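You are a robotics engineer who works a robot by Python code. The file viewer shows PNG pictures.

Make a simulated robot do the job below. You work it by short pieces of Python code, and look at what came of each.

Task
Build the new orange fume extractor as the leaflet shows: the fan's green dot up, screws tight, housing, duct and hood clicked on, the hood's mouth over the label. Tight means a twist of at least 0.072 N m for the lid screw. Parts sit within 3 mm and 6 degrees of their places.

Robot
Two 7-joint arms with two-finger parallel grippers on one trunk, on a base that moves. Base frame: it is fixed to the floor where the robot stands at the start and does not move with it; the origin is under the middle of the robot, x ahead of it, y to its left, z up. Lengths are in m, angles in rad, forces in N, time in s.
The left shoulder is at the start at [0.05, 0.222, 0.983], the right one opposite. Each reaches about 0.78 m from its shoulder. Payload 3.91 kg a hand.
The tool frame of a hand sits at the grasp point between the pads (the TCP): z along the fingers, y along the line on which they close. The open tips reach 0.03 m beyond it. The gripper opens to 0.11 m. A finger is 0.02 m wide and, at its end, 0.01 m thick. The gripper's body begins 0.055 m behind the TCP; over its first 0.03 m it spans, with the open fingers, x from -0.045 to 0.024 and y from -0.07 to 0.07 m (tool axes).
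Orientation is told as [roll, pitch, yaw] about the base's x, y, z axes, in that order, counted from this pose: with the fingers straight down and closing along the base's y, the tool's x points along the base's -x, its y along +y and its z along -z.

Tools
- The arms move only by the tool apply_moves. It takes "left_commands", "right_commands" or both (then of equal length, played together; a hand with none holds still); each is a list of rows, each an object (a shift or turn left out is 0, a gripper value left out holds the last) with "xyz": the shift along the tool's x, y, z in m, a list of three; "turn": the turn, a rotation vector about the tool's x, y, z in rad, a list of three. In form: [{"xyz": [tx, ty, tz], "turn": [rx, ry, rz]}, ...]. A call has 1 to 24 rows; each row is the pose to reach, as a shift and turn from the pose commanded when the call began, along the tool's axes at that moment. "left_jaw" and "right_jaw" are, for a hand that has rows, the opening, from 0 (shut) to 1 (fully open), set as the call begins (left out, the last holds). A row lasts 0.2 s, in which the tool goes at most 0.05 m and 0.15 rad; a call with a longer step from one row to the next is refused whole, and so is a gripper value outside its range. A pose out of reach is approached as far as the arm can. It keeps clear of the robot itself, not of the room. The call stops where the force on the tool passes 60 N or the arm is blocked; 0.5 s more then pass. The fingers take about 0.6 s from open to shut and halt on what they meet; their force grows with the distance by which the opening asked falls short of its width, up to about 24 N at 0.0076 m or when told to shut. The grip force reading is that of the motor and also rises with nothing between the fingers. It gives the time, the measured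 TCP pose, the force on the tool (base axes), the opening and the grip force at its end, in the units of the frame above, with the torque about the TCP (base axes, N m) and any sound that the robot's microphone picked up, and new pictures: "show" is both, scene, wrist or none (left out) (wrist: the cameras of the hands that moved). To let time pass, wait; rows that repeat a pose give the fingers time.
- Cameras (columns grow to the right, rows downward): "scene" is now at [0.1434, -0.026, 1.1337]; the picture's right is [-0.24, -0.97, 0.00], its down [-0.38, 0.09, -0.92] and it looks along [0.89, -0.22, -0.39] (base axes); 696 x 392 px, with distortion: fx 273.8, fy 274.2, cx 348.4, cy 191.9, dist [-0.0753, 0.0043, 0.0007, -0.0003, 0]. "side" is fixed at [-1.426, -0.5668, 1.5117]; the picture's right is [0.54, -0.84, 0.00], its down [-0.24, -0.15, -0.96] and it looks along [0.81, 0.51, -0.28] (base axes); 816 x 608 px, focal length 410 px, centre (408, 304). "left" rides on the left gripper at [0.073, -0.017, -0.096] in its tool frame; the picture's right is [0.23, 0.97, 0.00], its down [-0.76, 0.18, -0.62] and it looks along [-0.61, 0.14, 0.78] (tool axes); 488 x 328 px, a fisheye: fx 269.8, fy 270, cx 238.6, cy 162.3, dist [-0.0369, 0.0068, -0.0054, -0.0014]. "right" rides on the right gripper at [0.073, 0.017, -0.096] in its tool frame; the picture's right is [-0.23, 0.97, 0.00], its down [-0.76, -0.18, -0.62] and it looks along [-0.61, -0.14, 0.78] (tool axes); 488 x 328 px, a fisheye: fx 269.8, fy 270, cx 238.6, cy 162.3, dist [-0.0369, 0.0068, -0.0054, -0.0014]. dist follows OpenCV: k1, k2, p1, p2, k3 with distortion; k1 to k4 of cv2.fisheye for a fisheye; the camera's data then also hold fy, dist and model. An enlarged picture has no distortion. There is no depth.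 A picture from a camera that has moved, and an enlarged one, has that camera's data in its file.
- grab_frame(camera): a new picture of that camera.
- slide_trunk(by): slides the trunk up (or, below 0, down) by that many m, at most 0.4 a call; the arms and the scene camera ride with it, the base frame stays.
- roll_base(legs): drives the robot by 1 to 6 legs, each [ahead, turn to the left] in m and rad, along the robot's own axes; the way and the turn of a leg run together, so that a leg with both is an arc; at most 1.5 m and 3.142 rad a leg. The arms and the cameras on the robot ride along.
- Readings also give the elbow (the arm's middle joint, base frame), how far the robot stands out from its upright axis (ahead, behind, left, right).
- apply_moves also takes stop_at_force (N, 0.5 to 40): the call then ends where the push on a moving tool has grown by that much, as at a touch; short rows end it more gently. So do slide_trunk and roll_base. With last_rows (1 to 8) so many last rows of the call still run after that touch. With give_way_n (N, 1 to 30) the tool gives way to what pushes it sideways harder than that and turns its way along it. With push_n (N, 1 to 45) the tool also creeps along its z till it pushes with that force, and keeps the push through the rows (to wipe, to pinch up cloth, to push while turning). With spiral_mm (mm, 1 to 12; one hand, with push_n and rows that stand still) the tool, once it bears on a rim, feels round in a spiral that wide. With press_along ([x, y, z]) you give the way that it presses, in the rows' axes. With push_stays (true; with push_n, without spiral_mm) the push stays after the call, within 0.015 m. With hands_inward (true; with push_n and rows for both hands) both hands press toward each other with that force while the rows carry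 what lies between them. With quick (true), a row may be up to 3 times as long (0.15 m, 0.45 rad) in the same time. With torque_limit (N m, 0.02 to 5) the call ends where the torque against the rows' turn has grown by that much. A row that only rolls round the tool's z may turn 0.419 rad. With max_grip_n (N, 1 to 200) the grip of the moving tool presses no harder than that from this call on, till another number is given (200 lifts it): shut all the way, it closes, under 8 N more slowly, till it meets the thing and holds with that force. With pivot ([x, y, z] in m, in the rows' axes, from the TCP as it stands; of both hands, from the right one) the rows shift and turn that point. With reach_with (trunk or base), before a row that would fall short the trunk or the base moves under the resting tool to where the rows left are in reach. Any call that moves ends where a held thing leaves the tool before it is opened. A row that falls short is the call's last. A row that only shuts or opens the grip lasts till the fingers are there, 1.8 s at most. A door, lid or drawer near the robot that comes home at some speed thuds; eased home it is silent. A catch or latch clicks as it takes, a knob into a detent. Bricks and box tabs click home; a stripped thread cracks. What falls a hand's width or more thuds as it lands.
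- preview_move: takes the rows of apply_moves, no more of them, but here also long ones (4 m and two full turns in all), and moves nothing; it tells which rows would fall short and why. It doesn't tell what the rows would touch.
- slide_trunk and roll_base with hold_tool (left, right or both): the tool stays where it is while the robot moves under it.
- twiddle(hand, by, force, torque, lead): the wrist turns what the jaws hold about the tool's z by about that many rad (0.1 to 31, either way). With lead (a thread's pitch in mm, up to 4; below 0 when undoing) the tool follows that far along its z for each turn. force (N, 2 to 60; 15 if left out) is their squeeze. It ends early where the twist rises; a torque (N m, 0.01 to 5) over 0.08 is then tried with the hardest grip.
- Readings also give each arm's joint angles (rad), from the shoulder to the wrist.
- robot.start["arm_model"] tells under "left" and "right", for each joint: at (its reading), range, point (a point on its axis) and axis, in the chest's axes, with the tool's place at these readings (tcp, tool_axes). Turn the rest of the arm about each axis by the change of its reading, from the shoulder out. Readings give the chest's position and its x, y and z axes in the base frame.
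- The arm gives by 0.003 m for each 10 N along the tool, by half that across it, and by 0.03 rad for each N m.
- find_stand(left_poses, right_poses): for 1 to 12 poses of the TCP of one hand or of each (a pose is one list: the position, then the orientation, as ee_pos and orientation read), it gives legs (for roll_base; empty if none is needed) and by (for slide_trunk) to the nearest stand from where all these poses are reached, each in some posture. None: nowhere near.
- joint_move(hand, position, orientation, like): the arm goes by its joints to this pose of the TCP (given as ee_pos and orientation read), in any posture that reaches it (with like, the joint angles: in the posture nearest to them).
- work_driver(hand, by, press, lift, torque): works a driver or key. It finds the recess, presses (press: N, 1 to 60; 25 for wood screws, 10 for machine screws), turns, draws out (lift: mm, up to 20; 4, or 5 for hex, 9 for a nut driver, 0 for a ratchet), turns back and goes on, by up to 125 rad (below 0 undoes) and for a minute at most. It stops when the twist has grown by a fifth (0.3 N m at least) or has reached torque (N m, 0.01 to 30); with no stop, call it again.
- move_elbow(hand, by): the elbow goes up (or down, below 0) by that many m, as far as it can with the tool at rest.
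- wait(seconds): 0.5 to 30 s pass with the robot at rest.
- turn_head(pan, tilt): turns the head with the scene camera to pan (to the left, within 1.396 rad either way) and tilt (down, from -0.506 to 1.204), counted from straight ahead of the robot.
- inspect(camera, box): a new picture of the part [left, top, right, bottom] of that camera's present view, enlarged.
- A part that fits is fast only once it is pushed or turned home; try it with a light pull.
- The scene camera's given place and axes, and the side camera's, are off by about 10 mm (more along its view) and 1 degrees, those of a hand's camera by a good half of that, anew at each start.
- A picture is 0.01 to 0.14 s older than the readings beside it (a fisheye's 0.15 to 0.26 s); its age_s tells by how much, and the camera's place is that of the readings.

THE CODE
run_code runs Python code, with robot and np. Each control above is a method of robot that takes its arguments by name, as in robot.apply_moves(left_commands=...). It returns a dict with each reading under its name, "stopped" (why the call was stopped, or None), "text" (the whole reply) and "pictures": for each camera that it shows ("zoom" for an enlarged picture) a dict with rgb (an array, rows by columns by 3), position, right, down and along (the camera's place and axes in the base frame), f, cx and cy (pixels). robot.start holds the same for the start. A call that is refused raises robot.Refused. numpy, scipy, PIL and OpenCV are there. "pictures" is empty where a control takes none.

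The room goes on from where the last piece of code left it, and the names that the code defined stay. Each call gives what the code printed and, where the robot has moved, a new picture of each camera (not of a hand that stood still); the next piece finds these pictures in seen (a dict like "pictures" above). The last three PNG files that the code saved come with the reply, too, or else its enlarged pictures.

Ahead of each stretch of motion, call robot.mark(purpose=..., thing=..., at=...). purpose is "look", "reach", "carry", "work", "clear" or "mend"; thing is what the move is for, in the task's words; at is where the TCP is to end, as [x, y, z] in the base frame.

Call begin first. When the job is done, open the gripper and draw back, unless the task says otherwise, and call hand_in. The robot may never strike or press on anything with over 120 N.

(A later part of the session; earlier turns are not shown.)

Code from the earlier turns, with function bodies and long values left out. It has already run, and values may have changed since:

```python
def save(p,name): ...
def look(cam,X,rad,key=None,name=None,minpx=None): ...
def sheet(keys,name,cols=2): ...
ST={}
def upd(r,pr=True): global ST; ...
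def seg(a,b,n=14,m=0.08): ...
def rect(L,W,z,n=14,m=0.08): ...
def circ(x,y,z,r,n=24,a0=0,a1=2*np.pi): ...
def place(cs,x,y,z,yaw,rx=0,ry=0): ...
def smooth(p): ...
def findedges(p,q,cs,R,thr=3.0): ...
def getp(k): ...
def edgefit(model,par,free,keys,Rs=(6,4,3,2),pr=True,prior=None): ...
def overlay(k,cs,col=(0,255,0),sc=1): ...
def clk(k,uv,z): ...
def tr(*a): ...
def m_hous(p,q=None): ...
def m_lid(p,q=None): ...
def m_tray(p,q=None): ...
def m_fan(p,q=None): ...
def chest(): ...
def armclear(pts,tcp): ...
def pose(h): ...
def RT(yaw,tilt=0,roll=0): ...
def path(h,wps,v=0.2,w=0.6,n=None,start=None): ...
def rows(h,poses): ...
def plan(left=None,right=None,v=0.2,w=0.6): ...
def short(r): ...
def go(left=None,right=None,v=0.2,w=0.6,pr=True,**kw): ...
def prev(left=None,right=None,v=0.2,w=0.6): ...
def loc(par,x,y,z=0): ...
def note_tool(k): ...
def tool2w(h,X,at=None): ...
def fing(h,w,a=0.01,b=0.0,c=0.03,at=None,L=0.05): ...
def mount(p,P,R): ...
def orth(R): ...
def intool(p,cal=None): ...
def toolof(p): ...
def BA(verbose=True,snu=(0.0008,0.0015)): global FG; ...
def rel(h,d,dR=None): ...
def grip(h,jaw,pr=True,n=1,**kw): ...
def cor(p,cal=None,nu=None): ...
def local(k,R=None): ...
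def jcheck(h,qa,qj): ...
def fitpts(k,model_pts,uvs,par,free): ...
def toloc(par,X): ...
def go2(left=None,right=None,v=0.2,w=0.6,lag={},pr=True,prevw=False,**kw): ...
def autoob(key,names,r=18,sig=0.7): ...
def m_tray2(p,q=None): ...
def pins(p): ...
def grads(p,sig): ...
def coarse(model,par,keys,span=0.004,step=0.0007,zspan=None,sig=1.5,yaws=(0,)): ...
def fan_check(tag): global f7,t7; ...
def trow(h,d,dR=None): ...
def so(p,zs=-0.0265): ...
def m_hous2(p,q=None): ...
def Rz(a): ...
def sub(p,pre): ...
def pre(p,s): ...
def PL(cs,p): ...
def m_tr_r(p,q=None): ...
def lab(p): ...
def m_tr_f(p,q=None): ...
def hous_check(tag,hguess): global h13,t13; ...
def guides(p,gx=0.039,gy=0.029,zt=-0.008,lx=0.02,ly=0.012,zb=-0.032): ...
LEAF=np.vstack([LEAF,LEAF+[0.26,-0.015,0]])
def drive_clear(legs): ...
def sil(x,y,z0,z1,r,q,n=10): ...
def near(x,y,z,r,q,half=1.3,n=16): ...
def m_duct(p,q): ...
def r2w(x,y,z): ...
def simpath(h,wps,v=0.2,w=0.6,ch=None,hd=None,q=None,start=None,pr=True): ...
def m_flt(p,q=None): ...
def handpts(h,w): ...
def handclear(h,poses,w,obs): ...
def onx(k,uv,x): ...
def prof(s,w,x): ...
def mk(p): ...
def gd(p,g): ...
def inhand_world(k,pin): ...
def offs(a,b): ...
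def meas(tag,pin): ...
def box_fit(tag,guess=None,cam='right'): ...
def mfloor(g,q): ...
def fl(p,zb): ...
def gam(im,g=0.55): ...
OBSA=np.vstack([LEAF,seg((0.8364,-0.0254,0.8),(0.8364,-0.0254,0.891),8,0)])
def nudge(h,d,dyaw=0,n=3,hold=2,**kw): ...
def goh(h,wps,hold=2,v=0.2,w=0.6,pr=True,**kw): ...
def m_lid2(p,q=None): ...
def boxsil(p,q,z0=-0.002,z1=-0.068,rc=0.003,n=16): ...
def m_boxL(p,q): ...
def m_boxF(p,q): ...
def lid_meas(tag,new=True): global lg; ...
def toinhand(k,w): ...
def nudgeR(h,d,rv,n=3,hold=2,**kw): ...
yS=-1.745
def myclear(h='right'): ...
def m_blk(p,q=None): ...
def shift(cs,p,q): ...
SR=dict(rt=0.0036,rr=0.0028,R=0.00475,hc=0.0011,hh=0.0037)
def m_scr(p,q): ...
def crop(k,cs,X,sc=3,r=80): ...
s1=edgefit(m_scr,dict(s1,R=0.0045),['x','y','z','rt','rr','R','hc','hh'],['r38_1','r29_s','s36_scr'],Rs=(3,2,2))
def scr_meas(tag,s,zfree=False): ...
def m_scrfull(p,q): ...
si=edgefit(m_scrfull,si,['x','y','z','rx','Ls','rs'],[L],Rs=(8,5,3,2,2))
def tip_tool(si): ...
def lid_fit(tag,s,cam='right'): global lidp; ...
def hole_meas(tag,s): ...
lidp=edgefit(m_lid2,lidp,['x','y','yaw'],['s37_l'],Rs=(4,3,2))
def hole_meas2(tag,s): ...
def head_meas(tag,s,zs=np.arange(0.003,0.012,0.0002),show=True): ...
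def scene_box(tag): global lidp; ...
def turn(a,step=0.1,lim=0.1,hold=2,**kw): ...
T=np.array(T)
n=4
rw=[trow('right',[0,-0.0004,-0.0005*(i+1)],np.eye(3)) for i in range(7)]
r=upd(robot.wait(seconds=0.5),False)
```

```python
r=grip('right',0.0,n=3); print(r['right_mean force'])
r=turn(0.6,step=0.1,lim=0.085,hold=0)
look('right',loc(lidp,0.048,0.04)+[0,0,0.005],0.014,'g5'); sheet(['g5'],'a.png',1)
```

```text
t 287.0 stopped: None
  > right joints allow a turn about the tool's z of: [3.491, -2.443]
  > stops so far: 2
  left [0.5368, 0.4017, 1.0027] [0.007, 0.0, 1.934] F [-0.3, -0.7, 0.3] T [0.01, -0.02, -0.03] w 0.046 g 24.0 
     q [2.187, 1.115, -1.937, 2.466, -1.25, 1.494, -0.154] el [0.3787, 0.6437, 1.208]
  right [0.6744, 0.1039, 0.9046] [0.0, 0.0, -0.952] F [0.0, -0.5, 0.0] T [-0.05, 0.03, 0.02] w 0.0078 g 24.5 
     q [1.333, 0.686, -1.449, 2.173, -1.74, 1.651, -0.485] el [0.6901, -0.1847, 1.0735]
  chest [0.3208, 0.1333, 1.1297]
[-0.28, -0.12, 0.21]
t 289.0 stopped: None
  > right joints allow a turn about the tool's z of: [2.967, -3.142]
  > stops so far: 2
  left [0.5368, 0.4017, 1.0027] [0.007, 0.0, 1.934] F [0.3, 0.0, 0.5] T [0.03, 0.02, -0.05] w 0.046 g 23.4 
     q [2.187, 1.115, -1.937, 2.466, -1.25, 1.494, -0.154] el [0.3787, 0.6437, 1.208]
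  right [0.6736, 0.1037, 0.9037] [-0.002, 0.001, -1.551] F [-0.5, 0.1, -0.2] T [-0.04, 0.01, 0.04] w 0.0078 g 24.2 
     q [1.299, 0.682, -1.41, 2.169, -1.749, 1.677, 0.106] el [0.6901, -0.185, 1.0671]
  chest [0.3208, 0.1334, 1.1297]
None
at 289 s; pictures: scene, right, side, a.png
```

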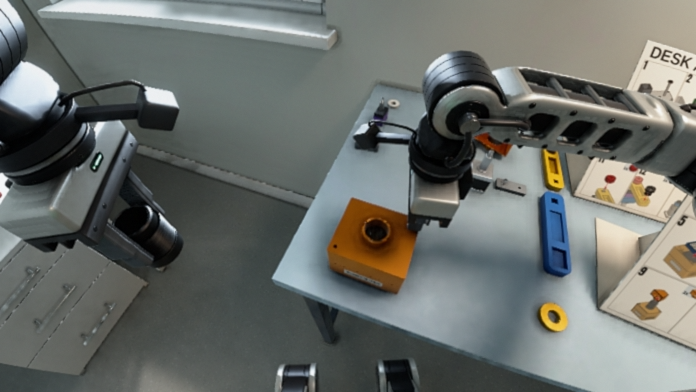

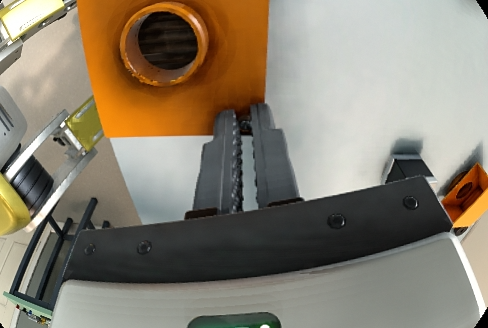

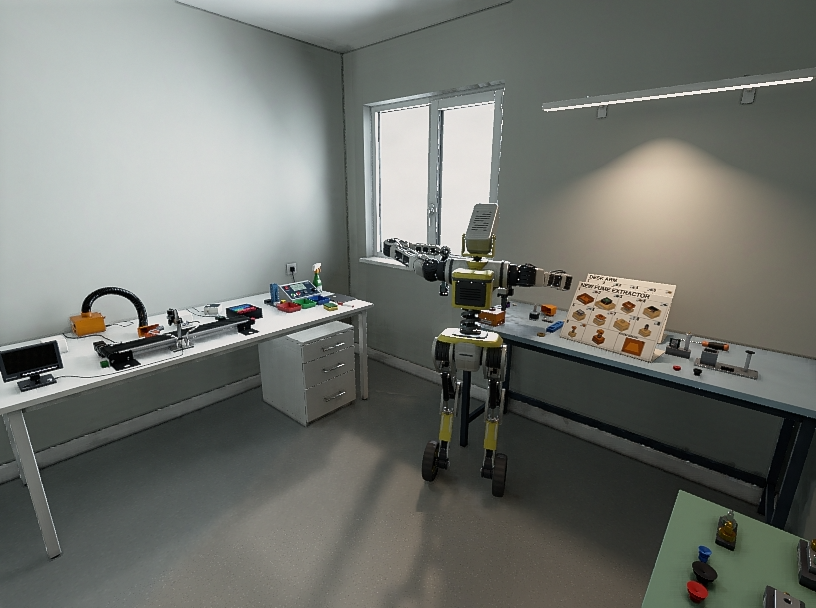

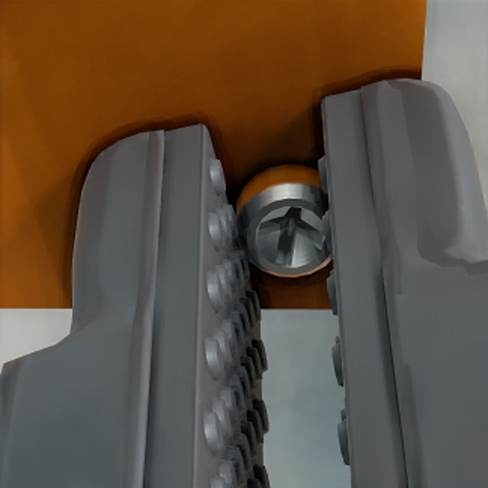

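```python
print(s1, yS)
print(LEAF.shape, OBSA.shape)
P,R=pose('right')
wps=[(P+[0,0,0.05],RT(-1.6)),(np.array([0.78,-0.02,0.965]),RT(yS)),(np.array([s1['x'],s1['y'],0.93]),RT(yS)),(np.array([s1['x'],s1['y'],0.865]),RT(yS))]
simpath('right',wps)
```

```text
{'x': np.float64(0.8400492814258594), 'y': np.float64(-0.08450389538403213), 'z': np.float64(0.8204824318335258), 'yaw': 0, 'rt': np.float64(0.003584576341431744), 'rr': np.float64(0.0027470759767246355), 'R': np.float64(0.004484416082529172), 'hc': np.float64(0.001143788470001219), 'hh': np.float64(0.004034765570281908)} -1.745
(660, 3) (668, 3)
[[ 0.     0.204 -0.464  1.079  0.091  0.139]
 [ 0.     0.207 -0.462  1.09   0.096  0.174]
 [ 0.     0.206 -0.466  1.093  0.094  0.182]
 [ 0.     0.201 -0.485  1.096  0.089  0.129]
 [ 0.     0.192 -0.513  1.099  0.092  0.022]
 [ 0.     0.181 -0.539  1.102  0.101 -0.111]
 [ 0.     0.171 -0.556  1.105  0.105 -0.232]
 [ 0.     0.165 -0.566  1.106  0.101 -0.356]
 [ 0.     0.161 -0.572  1.104  0.089 -0.494]
 [ 0.     0.159 -0.574  1.1    0.079 -0.57 ]
 [ 0.     0.158 -0.574  1.094  0.074 -0.575]
 [ 0.     0.158 -0.573  1.087  0.068 -0.579]
 [ 0.     0.157 -0.572  1.079  0.063 -0.583]]
at 289 s; pictures: none, as the robot has not moved
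```

```python
P,R=pose('right'); PL_,RL_=pose('left')
robot.mark(purpose='clear',thing='lid screw',at=list(P+[0,0,0.05]))
r=grip('right',0.17,pr=False,n=1)
r=go2(right=[(P+[0,0,0.02],RT(-1.56)),(P+[0.008,-0.008,0.055],RT(-1.62))],left=[(PL_+[-0.025,0.06,0.0],RL_)],v=0.12)
robot.mark(purpose='reach',thing='second lid screw',at=[s1['x'],s1['y'],s1['z']+0.024])
r=upd(robot.move_elbow(hand='right',by=0.13),False); short(r); print(myclear())
wps=[(np.array([0.78,-0.02,0.965]),RT(yS)),(np.array([s1['x'],s1['y'],0.93]),RT(yS)),(np.array([s1['x'],s1['y'],0.865]),RT(yS))]
simpath('right',wps); print(handclear('right',path('right',wps),0.019,OBSA))
```

```text
t 290.8 stopped: None
  > left joints allow a turn about the tool's z of: [2.618, -3.316]
  > right joints allow a turn about the tool's z of: [2.793, -3.142]
  > stops so far: 2
  left [0.5088, 0.4609, 1.0029] [0.006, 0.0, 1.935] F [-1.0, 0.6, -0.3] T [-0.01, 0.02, -0.02] w 0.046 g 24.3 
     q [2.208, 1.421, -1.932, 2.482, -1.295, 1.667, -0.386] el [0.3008, 0.6558, 1.1613]
  right [0.6819, 0.0956, 0.9605] [0.002, -0.001, -1.618] F [0.2, -1.1, -1.5] T [-0.03, 0.0, -0.01] w 0.0189 g 0.0 
     q [1.4, 0.7, -1.309, 2.171, -1.595, 1.768, 0.162] el [0.6929, -0.1878, 1.0942]
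  chest [0.3208, 0.1333, 1.1297]
t 292.2 stopped: None
  > stops so far: 2
  left [0.5112, 0.4612, 1.003] [0.006, -0.001, 1.932] F [-0.1, -0.2, 0.1] T [-0.02, -0.03, 0.04] w 0.046 g 24.3 
     q [2.204, 1.421, -1.936, 2.484, -1.302, 1.663, -0.386] el [0.3011, 0.6587, 1.1633]
  right [0.6817, 0.0959, 0.9602] [-0.001, 0.0, -1.617] F [0.0, 0.4, 0.7] T [0.02, -0.02, -0.01] w 0.0189 g 0.1 
     q [1.974, 0.674, -1.939, 2.171, -1.368, 1.311, 0.124] el [0.6815, -0.1835, 1.2209]
  chest [0.3215, 0.1347, 1.1308]
0.18647835085290165
[[ 0.     0.189 -0.488  1.217  0.181  0.058]
 [ 0.     0.183 -0.509  1.212  0.177 -0.019]
 [ 0.     0.176 -0.53   1.206  0.171 -0.107]
 [ 0.     0.168 -0.547  1.2    0.163 -0.2  ]
 [ 0.     0.162 -0.559  1.195  0.153 -0.298]
 [ 0.     0.158 -0.568  1.187  0.137 -0.448]
 [ 0.     0.159 -0.569  1.18   0.118 -0.563]
 [ 0.     0.161 -0.567  1.173  0.107 -0.579]
 [ 0.     0.165 -0.564  1.165  0.094 -0.575]
 [ 0.     0.169 -0.559  1.156  0.084 -0.572]]
[0.155 0.132 0.103 0.076 0.056 0.043 0.048 0.048 0.048 0.045]
at 292 s; pictures: scene, right, left, side
```

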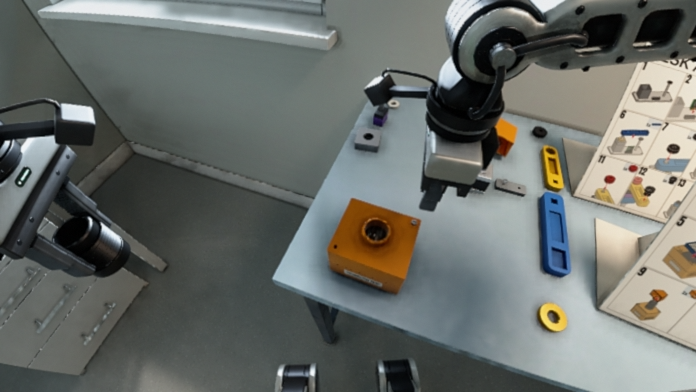

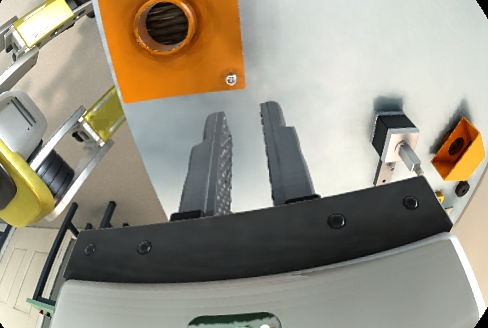

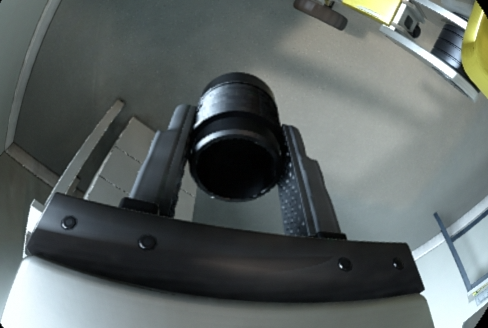

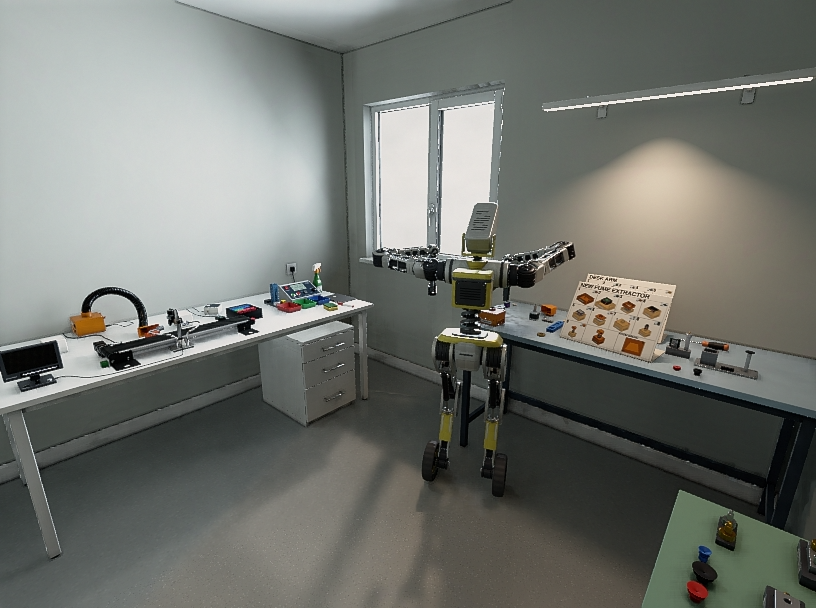

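```python
wps=[(np.array([0.78,-0.02,0.965]),RT(yS)),(np.array([s1['x'],s1['y'],0.93]),RT(yS)),(np.array([s1['x'],s1['y'],0.88]),RT(yS))]
r=goh('right',wps,hold=2); print(myclear())
s1,o,Rt=scr_meas('r50_s',s1)
save(overlay('r50_s',lambda q:m_scr(s1,q)),'a.png')
look('right',[0.965,-0.08,0.83],0.075,'r50_hood','b.png')
simpath('right',[(np.array([s1['x'],s1['y'],0.8445]),RT(yS))])
```

```text
t 294.6 stopped: None
  > right joints allow a turn about the tool's z of: [3.491, -2.443]
  > stops so far: 2
  left [0.5111, 0.4612, 1.0032] [0.006, -0.001, 1.932] F [0.5, -0.8, -0.6] T [-0.03, -0.02, -0.02] w 0.046 g 23.7 
     q [2.208, 1.421, -1.932, 2.482, -1.297, 1.667, -0.386] el [0.3041, 0.6585, 1.1599]
  right [0.8375, -0.0879, 0.8777] [0.006, -0.005, -1.748] F [0.0, -0.2, -0.9] T [-0.01, 0.01, 0.02] w 0.0189 g 0.2 
     q [1.813, 1.038, -2.1, 1.681, -1.487, 1.244, -0.56] el [0.6374, -0.2703, 1.1574]
  chest [0.3209, 0.1343, 1.1289]
0.08815984602750901
r50_s head - TCP (world) [  2.11   1.62 -58.34] in tool [ 2.3   1.46 58.34] tool [ 0.8384 -0.0859  0.8788] [ 0.0057 -0.0056 -1.7493]
[[ 0.     0.172 -0.555  1.147  0.078 -0.571]]
at 295 s; pictures: scene, right, side, a.png, b.png
```

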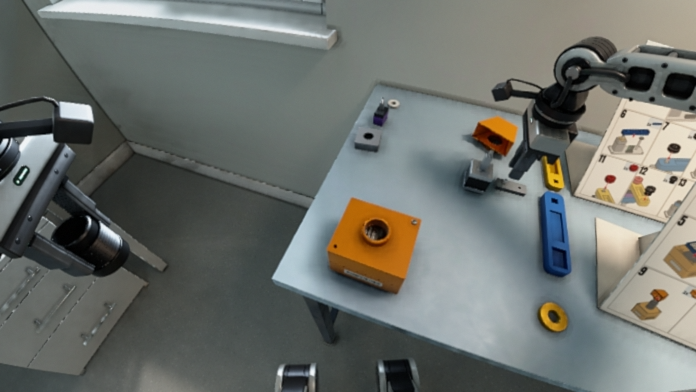

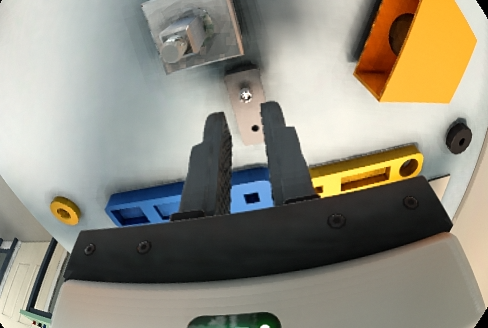

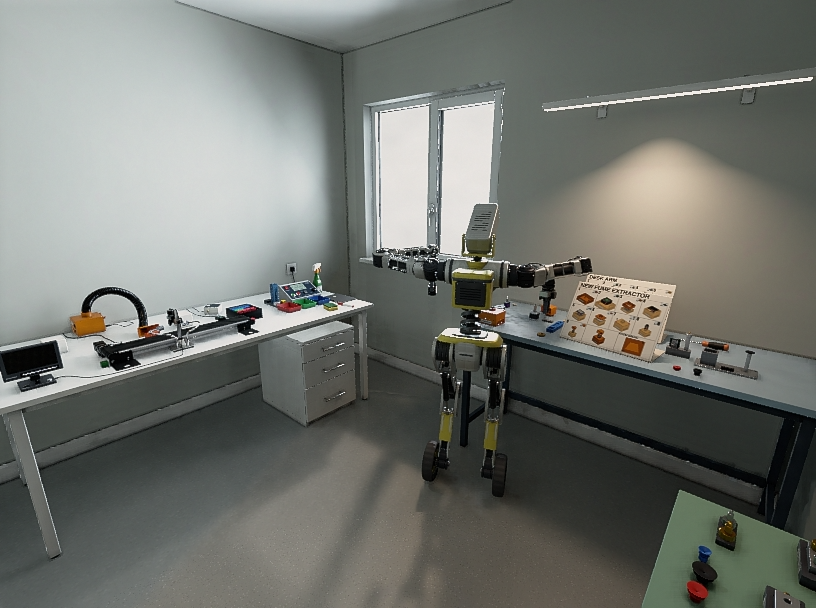

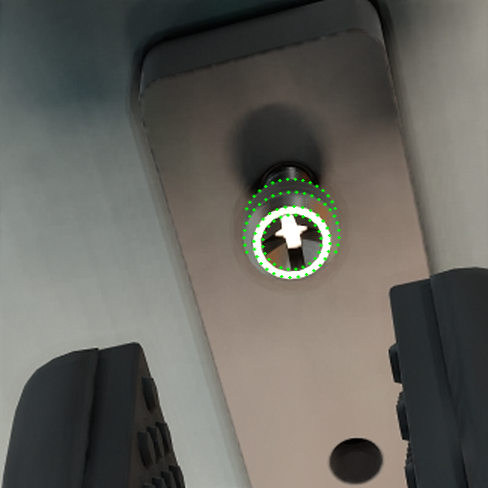

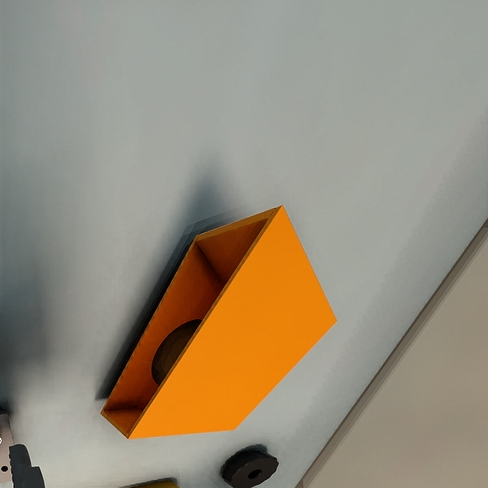

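```python
r=nudge('right',[0.0017,0.0014,-0.0343],n=5,hold=2); print(myclear(), r['right_mean force'])
s1,o,Rt=scr_meas('r51_s',s1)
save(overlay('r51_s',lambda q:m_scr(s1,q)),'a.png')
look('right',[0.965,-0.08,0.83],0.075,'r51_hood','b.png')
```

```text
0.0789301048433543 [0.12, 0.15, -0.2]
r51_s head - TCP (world) [ -0.78   0.77 -24.93] in tool [ 0.79 -1.06 24.91] tool [ 0.8398 -0.0831  0.8454] [ 0.0061 -0.0067 -1.7502]
at 296 s; pictures: scene, right, side, a.png, b.png
```

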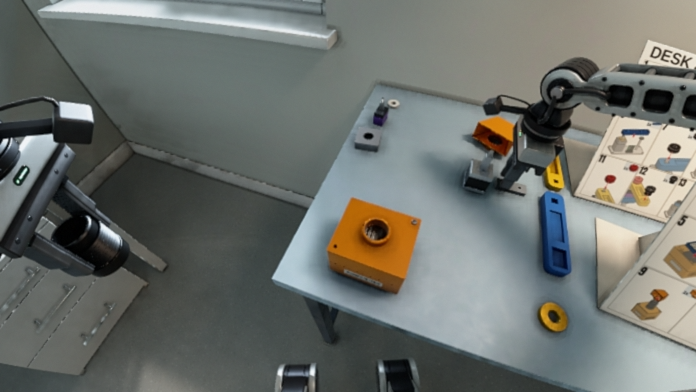

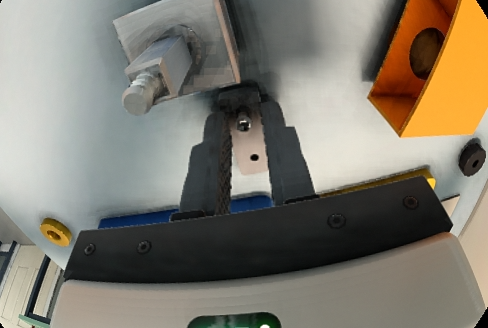

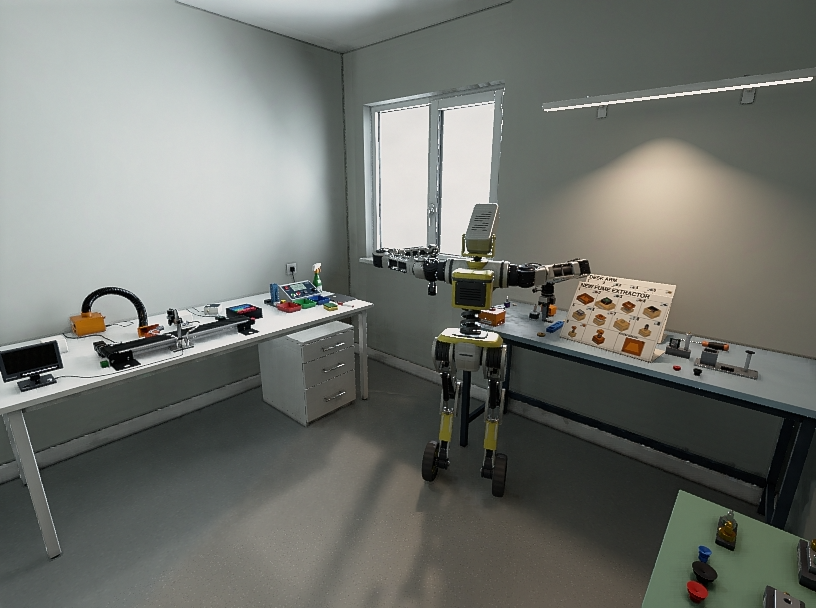

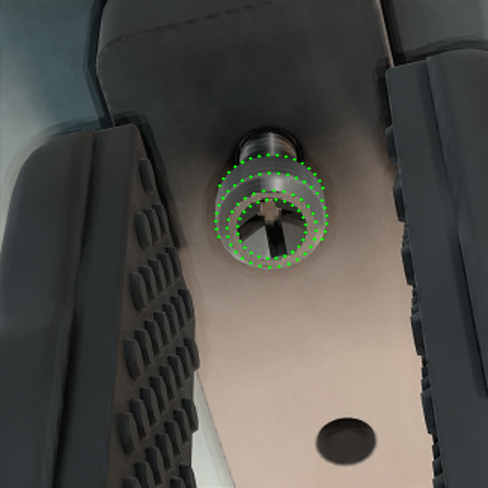

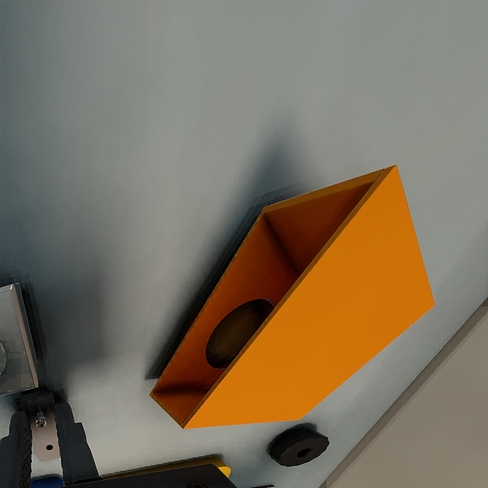

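```python
r=nudge('right',[-0.0004,0.0003,-0.0008],n=1,hold=1)
s1,o,Rt=scr_meas('r52_s',s1)
r=grip('right',0.0,n=3); print(r['right_mean force'])
look('right',[s1['x'],s1['y'],s1['z']-0.004],0.013,'r53_s','a.png')
```

```text
r52_s head - TCP (world) [ -0.3    0.04 -23.57] in tool [ 0.09 -0.43 23.57] tool [ 0.8407 -0.0831  0.844 ] [ 0.0056 -0.0044 -1.7486]
t 297.5 stopped: None
  > right joints allow a turn about the tool's z of: [3.491, -2.443]
  > stops so far: 2
  left [0.5112, 0.4612, 1.0032] [0.006, -0.001, 1.932] F [-0.4, 0.0, 0.8] T [-0.02, 0.01, -0.03] w 0.046 g 23.9 
     q [2.208, 1.421, -1.932, 2.482, -1.297, 1.667, -0.386] el [0.3041, 0.6585, 1.1599]
  right [0.8403, -0.0843, 0.8451] [0.006, -0.005, -1.748] F [-1.1, 0.1, -0.5] T [-0.01, 0.03, 0.03] w 0.008 g 24.1 
     q [1.731, 1.004, -2.108, 1.637, -1.513, 1.166, -0.559] el [0.6453, -0.266, 1.1461]
  chest [0.321, 0.1343, 1.1289]
[-0.24, 0.14, -0.01]
at 298 s; pictures: scene, right, side, a.png
```

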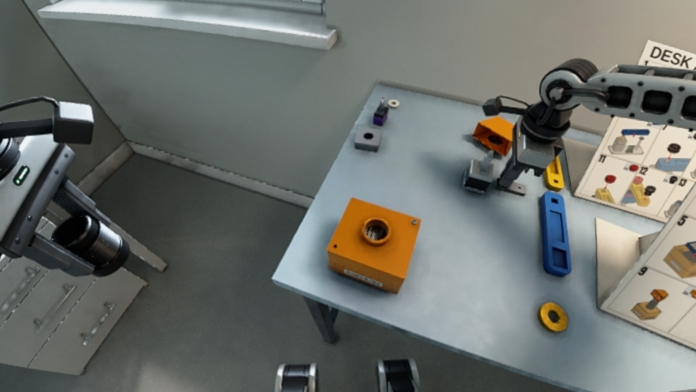

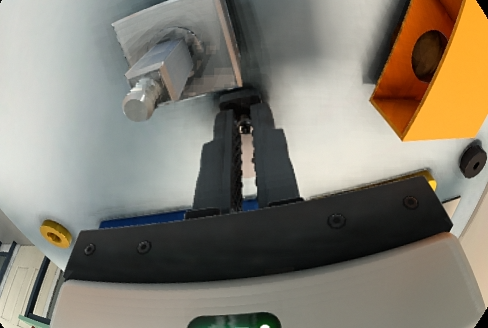

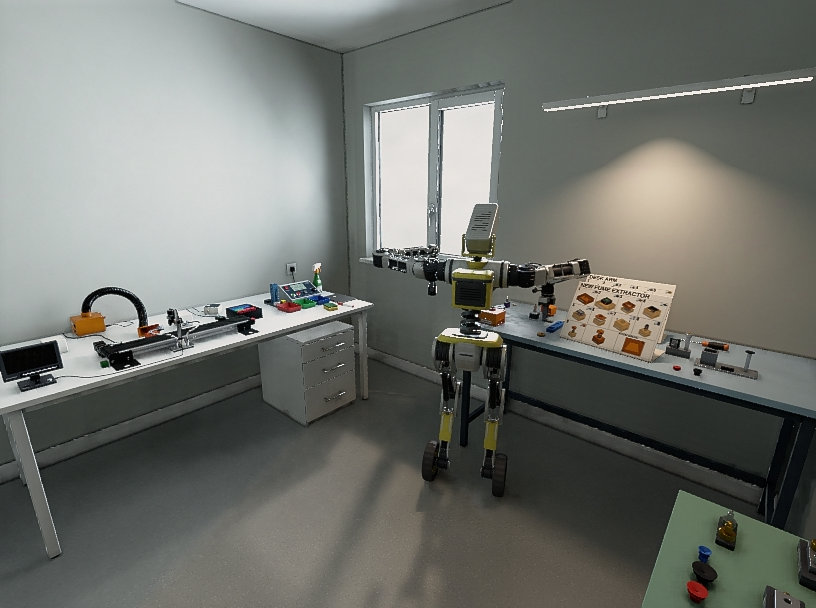

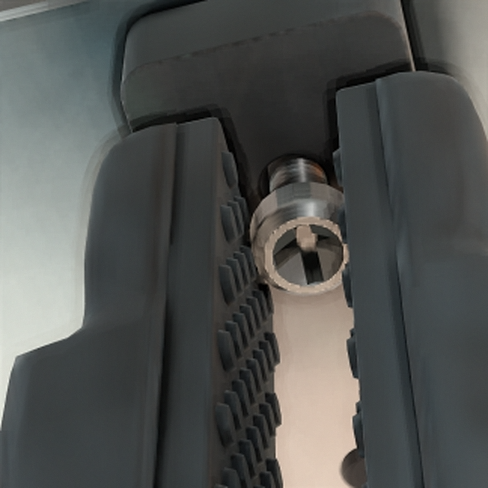

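```python
scene_box('s53')
H2=loc(lidp,-0.048,-0.04); print(H2,lidp['z'])
P,R=pose('right')
tgt=np.array([H2[0],H2[1],0.8715+0.0475])
robot.mark(purpose='carry',thing='second lid screw',at=[H2[0],H2[1],0.8715+0.033])
wps=[(P+[0,0,0.06],RT(yS)),(np.array([0.80,-0.045,0.965]),RT(yS)),(np.array([0.66,0.15,0.965]),RT(yS)),(tgt+[0,0,0.022],RT(yS)),(tgt,RT(yS))]
simpath('right',wps); print(handclear('right',path('right',wps),0.008,OBSA))
```

```text
box by head camera [0.6445, 0.1574, -1.7571]
[0.614  0.2119 0.8711] 0.8711
[[ 0.     0.168 -0.561  1.155  0.085 -0.566]
 [ 0.     0.164 -0.565  1.164  0.096 -0.575]
 [ 0.     0.16  -0.569  1.174  0.112 -0.551]
 [ 0.     0.157 -0.57   1.185  0.136 -0.454]
 [ 0.     0.159 -0.564  1.19   0.148 -0.343]
 [ 0.     0.166 -0.551  1.196  0.158 -0.216]
 [ 0.     0.176 -0.53   1.203  0.168 -0.075]
 [ 0.     0.186 -0.5    1.212  0.176  0.07 ]
 [ 0.     0.194 -0.464  1.219  0.187  0.207]
 [ 0.     0.198 -0.427  1.226  0.205  0.325]
 [ 0.     0.197 -0.39   1.23   0.228  0.429]
 [ 0.     0.193 -0.35   1.229  0.254  0.531]
 [ 0.     0.191 -0.33   1.223  0.265  0.578]
 [ 0.     0.193 -0.324  1.211  0.262  0.598]]
[0.047 0.047 0.044 0.046 0.054 0.072 0.101 0.139 0.168 0.196 0.225 0.254 0.264 0.256]
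at 298 s; pictures: b.png
```

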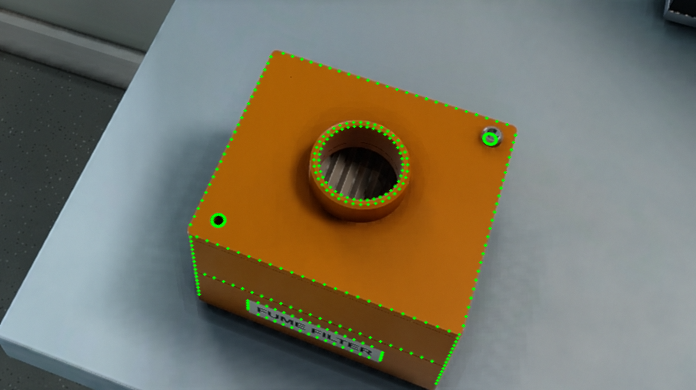

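```python
r=nudge('right',[0,0,0.014],n=3,hold=0); print(r['right_ft_force'],r['right_grip_width'])
r=goh('right',wps,hold=2)
o,l=hole_meas('r54_',-1)
```

```text
[-0.3, -0.1, -0.1] 0.008
t 301.9 stopped: None
  > right joints allow a turn about the tool's z of: [2.967, -3.491]
  > stops so far: 2
  left [0.5111, 0.4612, 1.0033] [0.006, -0.001, 1.933] F [-0.3, 0.6, -0.6] T [0.0, 0.01, -0.01] w 0.046 g 24.2 
     q [2.21, 1.421, -1.93, 2.482, -1.295, 1.669, -0.386] el [0.3041, 0.6585, 1.1599]
  right [0.6117, 0.2103, 0.9199] [-0.004, 0.001, -1.748] F [0.3, -0.4, 0.0] T [0.01, -0.01, 0.04] w 0.008 g 23.7 
     q [1.885, 0.192, -1.915, 2.042, -1.407, 1.183, 0.604] el [0.7053, -0.0414, 1.2142]
  chest [0.3209, 0.1343, 1.1284]
r54_ hole - tip [ 1.66  1.68 -6.02] (lid fit [ 1.63  1.58 -6.02] ) in hand [-0.0001, 0.0003, -0.0226, -0.0465, -0.0028] lid [0.6434, 0.1584, 0.8712, -1.758] ori [-0.0035  0.0034 -1.7487]
at 302 s; pictures: scene, right, side, a.png
```

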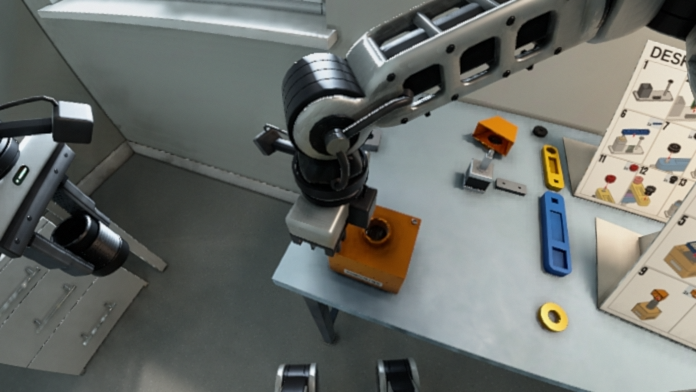

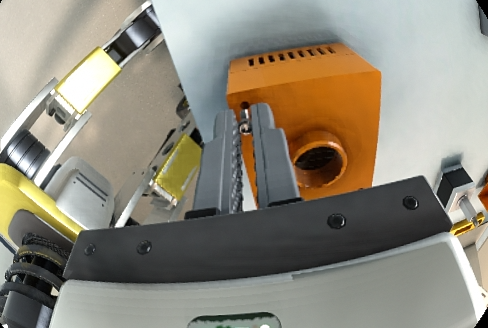

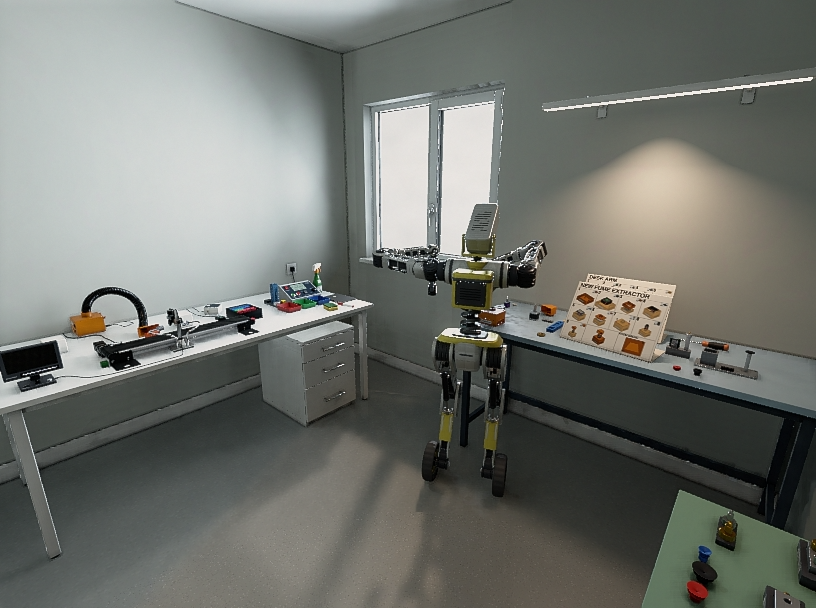

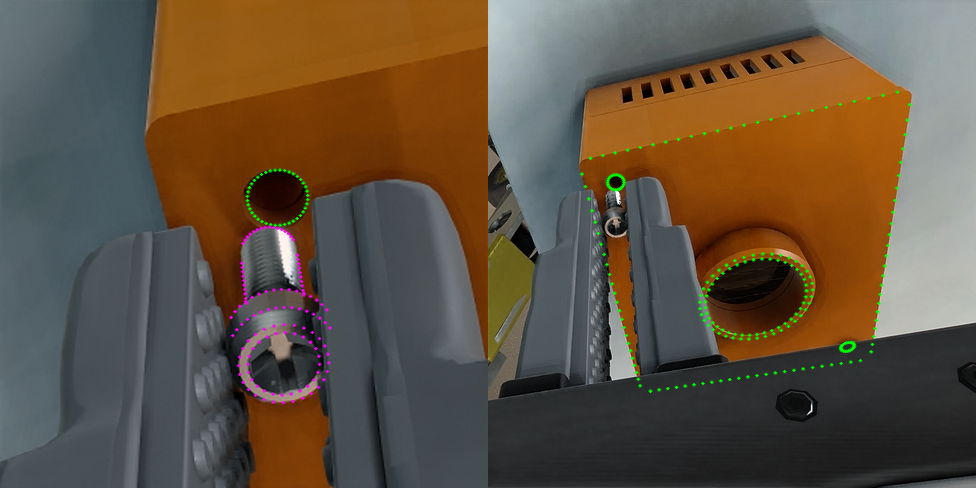

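```python
print(si)
Lk=local('r54_z')
out=[]
for z0 in(-0.0226,-0.0236):
    sj=dict(si,z=z0,rx=0,ry=0)
    g=coarse(m_scr,dict(SR,x=0,y=0,z=z0,yaw=0),[Lk],span=0.002,step=0.0002,zspan=0.00001,sig=0.8); g=edgefit(m_scr,g,['x','y'],[Lk],Rs=(3,2,2),pr=False)
    sj.update(x=g['x'],y=g['y']); sj=edgefit(m_scrfull,sj,['rx','ry'],[Lk],Rs=(8,5,3,2),pr=False); sj=edgefit(m_scrfull,sj,['x','y','rx','ry'],[Lk],Rs=(2,2),pr=False)
    print({k:round(float(sj[k]),4) for k in('x','y','z','rx','ry')},tip_tool(sj)); out.append(overlay(Lk,lambda q:m_scrfull(sj,q),col=(255,0,255)))
sheet(out+['r54_z'],'a.png',3)
```

```text
{'rt': np.float64(0.003586799660809916), 'rr': np.float64(0.00286246396616143), 'R': np.float64(0.004486139275374277), 'hc': np.float64(0.0011265223835745), 'hh': np.float64(0.0040135544389018635), 'x': np.float64(0.00022684406632236988), 'y': np.float64(0.00010771895214788732), 'z': np.float64(-0.022551540414398347), 'yaw': 0, 'rx': np.float64(-0.0078851163278742), 'ry': 0, 'Ls': np.float64(0.014837628722443987), 'rs': np.float64(0.0024360578257723595)}
{'x': -0.0001, 'y': 0.0003, 'z': -0.0226, 'rx': -0.0059, 'ry': -0.0107} [-0.0001  0.0002  0.0414]
{'x': 0.0005, 'y': 0.0002, 'z': -0.0236, 'rx': -0.0074, 'ry': -0.0075} [-0.0007  0.0001  0.0425]
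at 302 s; pictures: a.png
```

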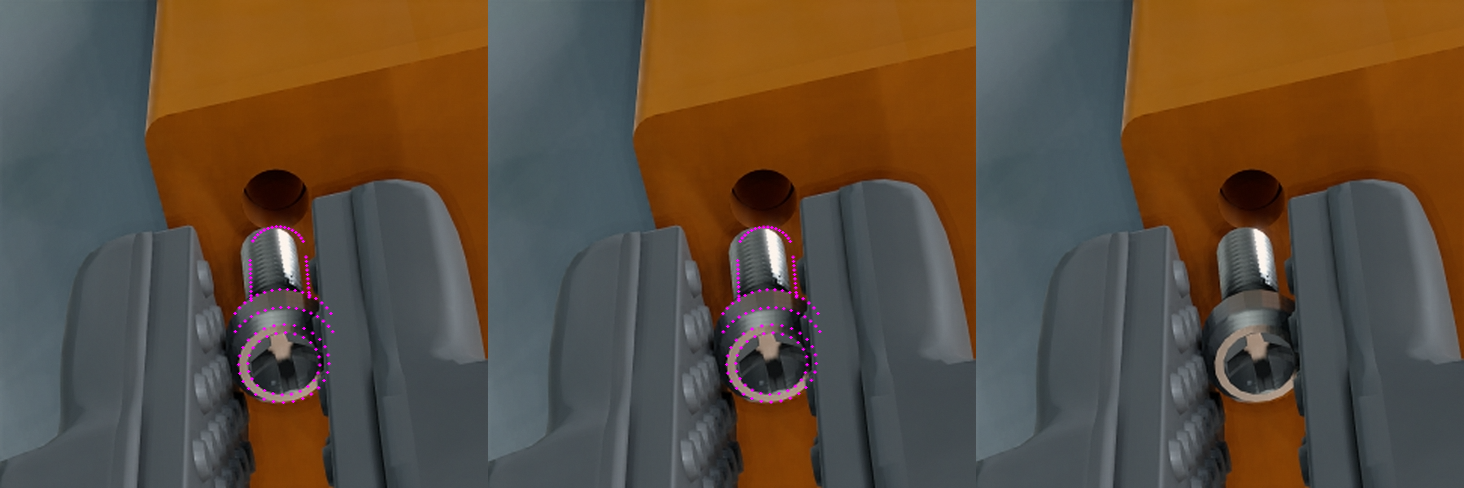

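```python
si=dict(si,z=-0.0231,x=0.0002,y=0.0,rx=-0.025,ry=0)
r=nudge('right',[0.0012,0.0017,-0.004],n=2,hold=2)
o,l=hole_meas('r55_',-1)
```

```text
r55_ hole - tip [ 0.16  0.42 -2.08] (lid fit [ 0.15  0.39 -2.08] ) in hand [0.0002, 0.0003, -0.0231, -0.0462, -0.0014] lid [0.643, 0.1587, 0.8724, -1.758] ori [-0.0046  0.0037 -1.7466]
at 303 s; pictures: scene, side, a.png
```

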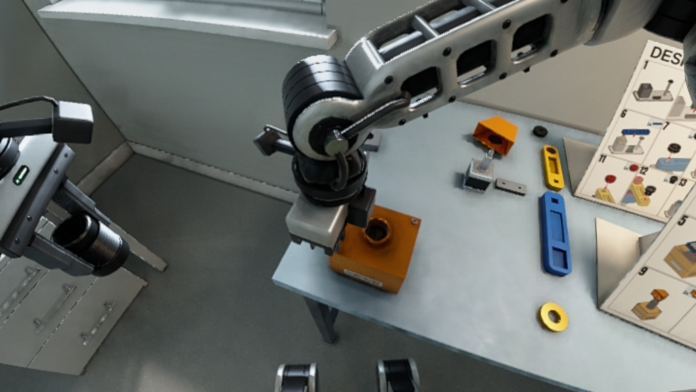

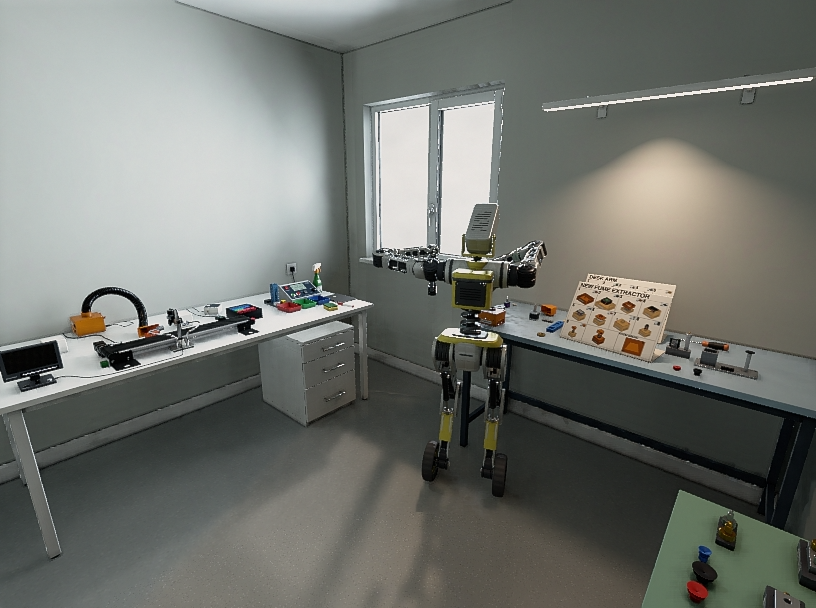

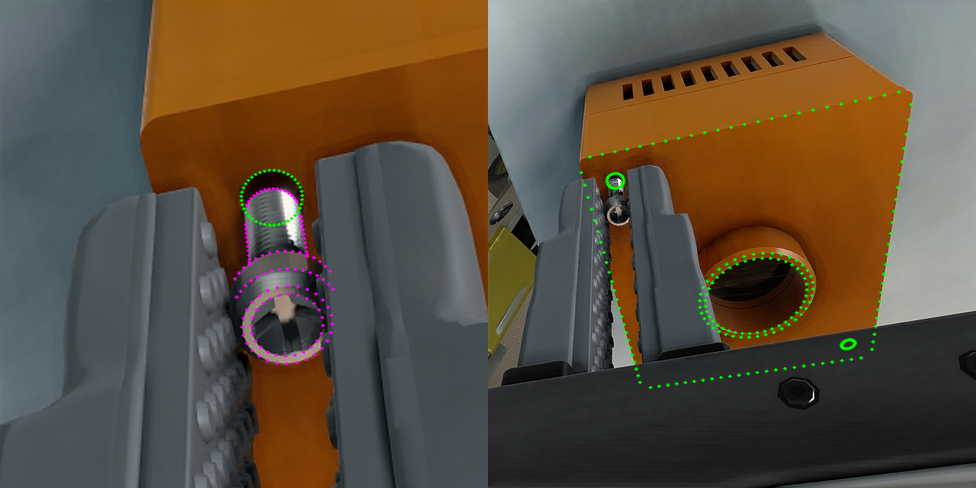

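```python
rw=[trow('right',[0,0.0002,-0.0012*(i+1)],np.eye(3)) for i in range(10)]
z0=ST['right_ee_pos'][2]
r=upd(robot.apply_moves(right_commands=rw+rw[-1:],stop_at_force=2.5),False); short(r); print(z0-r['right_ee_pos'][2])
o,l=hole_meas('r56_',-1)
```

```text
t 305.6 stopped: stopped in row 11 (right hand): the force on the tool changed by as much as was asked; the commanded pose now lies on the row's line, as far along as the tool got
  > right joints allow a turn about the tool's z of: [2.443, -3.491]
  > stops so far: 2
  > stopped in row 11 (right hand): the force on the tool changed by as much as was asked; the commanded pose now lies on the row's line, as far along as the tool got
  left [0.5112, 0.4612, 1.0032] [0.008, -0.001, 1.933] F [-0.9, 0.0, -0.5] T [0.02, 0.01, -0.02] w 0.046 g 24.4 
     q [2.21, 1.421, -1.93, 2.482, -1.295, 1.669, -0.386] el [0.3041, 0.6585, 1.1599]
  right [0.6131, 0.2122, 0.905] [-0.004, 0.001, -1.748] F [-0.7, 0.7, 0.3] T [0.0, -0.01, 0.03] w 0.008 g 24.5 
     q [1.855, 0.178, -1.943, 2.026, -1.443, 1.164, 0.609] el [0.7094, -0.039, 1.2038]
  chest [0.321, 0.1343, 1.1284]
0.011399999999999966
r56_ hole - tip [ 0.64 -0.76  9.66] (lid fit [ 0.47 -0.65  9.66] ) in hand [-0.0001, 0.0002, -0.0231, -0.0309, -0.0047] lid [0.6445, 0.1589, 0.8715, -1.7551] ori [-0.0031  0.0024 -1.7483]
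at 306 s; pictures: scene, right, side, a.png
```

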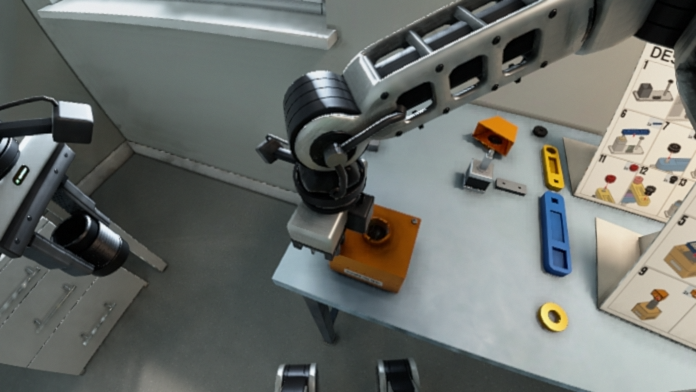

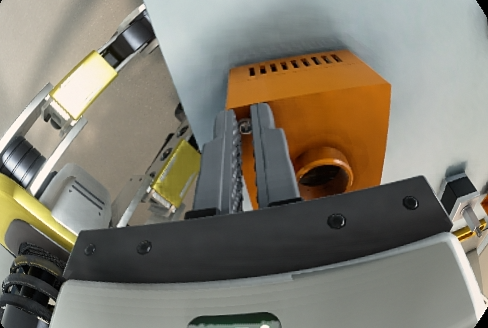

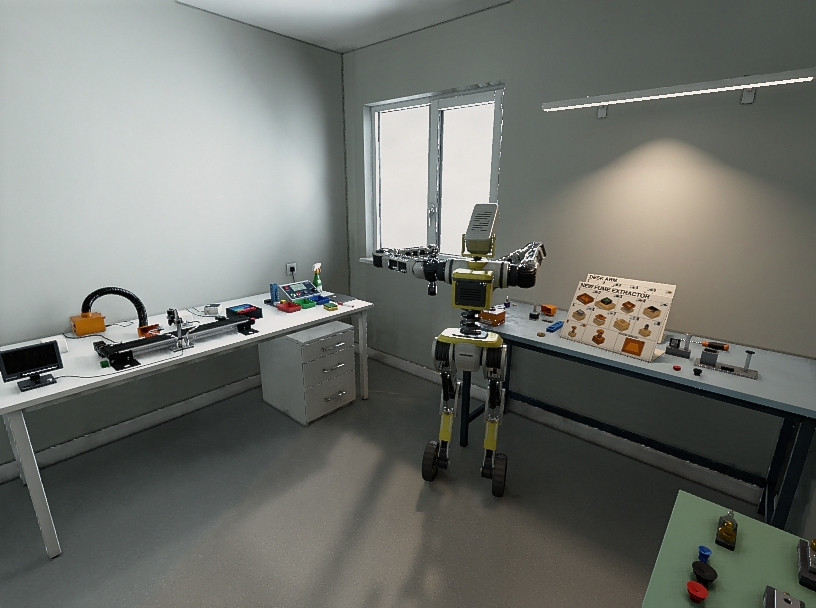

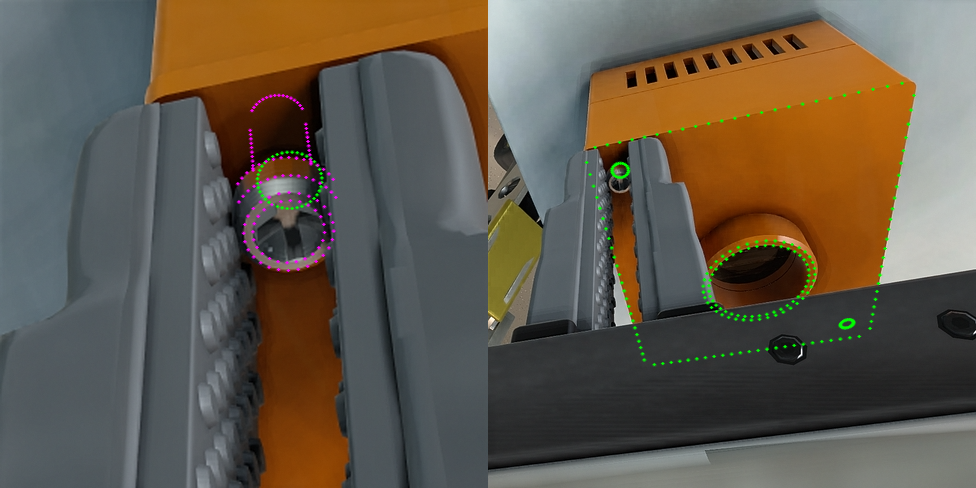

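```python
robot.mark(purpose='work',thing='second lid screw',at=[H2[0],H2[1],0.904])
r=grip('right',0.145,n=3)
hh,o,l=head_meas('r57_',-1)
```

```text
t 306.5 stopped: None
  > right joints allow a turn about the tool's z of: [2.443, -3.491]
  > stops so far: 2
  left [0.5112, 0.4612, 1.0032] [0.008, -0.001, 1.933] F [-0.8, 0.1, -0.1] T [0.01, 0.0, 0.0] w 0.046 g 24.4 
     q [2.21, 1.421, -1.93, 2.482, -1.295, 1.669, -0.386] el [0.3041, 0.6585, 1.1599]
  right [0.6131, 0.2122, 0.9051] [-0.004, 0.001, -1.748] F [0.9, 0.0, 0.1] T [-0.01, 0.0, 0.01] w 0.0161 g 0.0 
     q [1.855, 0.178, -1.943, 2.026, -1.443, 1.164, 0.609] el [0.7094, -0.039, 1.2038]
  chest [0.321, 0.1343, 1.1284]
r57_ head top over lid 8.08 (by size 8.52 ) side off [-0.03  0.01] hole - fingertip [ 0.01 -0.45 -2.16] lid [0.6445, 0.159, 0.8716, -1.7551] ori [-0.003   0.0024 -1.7484]
at 307 s; pictures: scene, right, side, a.png
```

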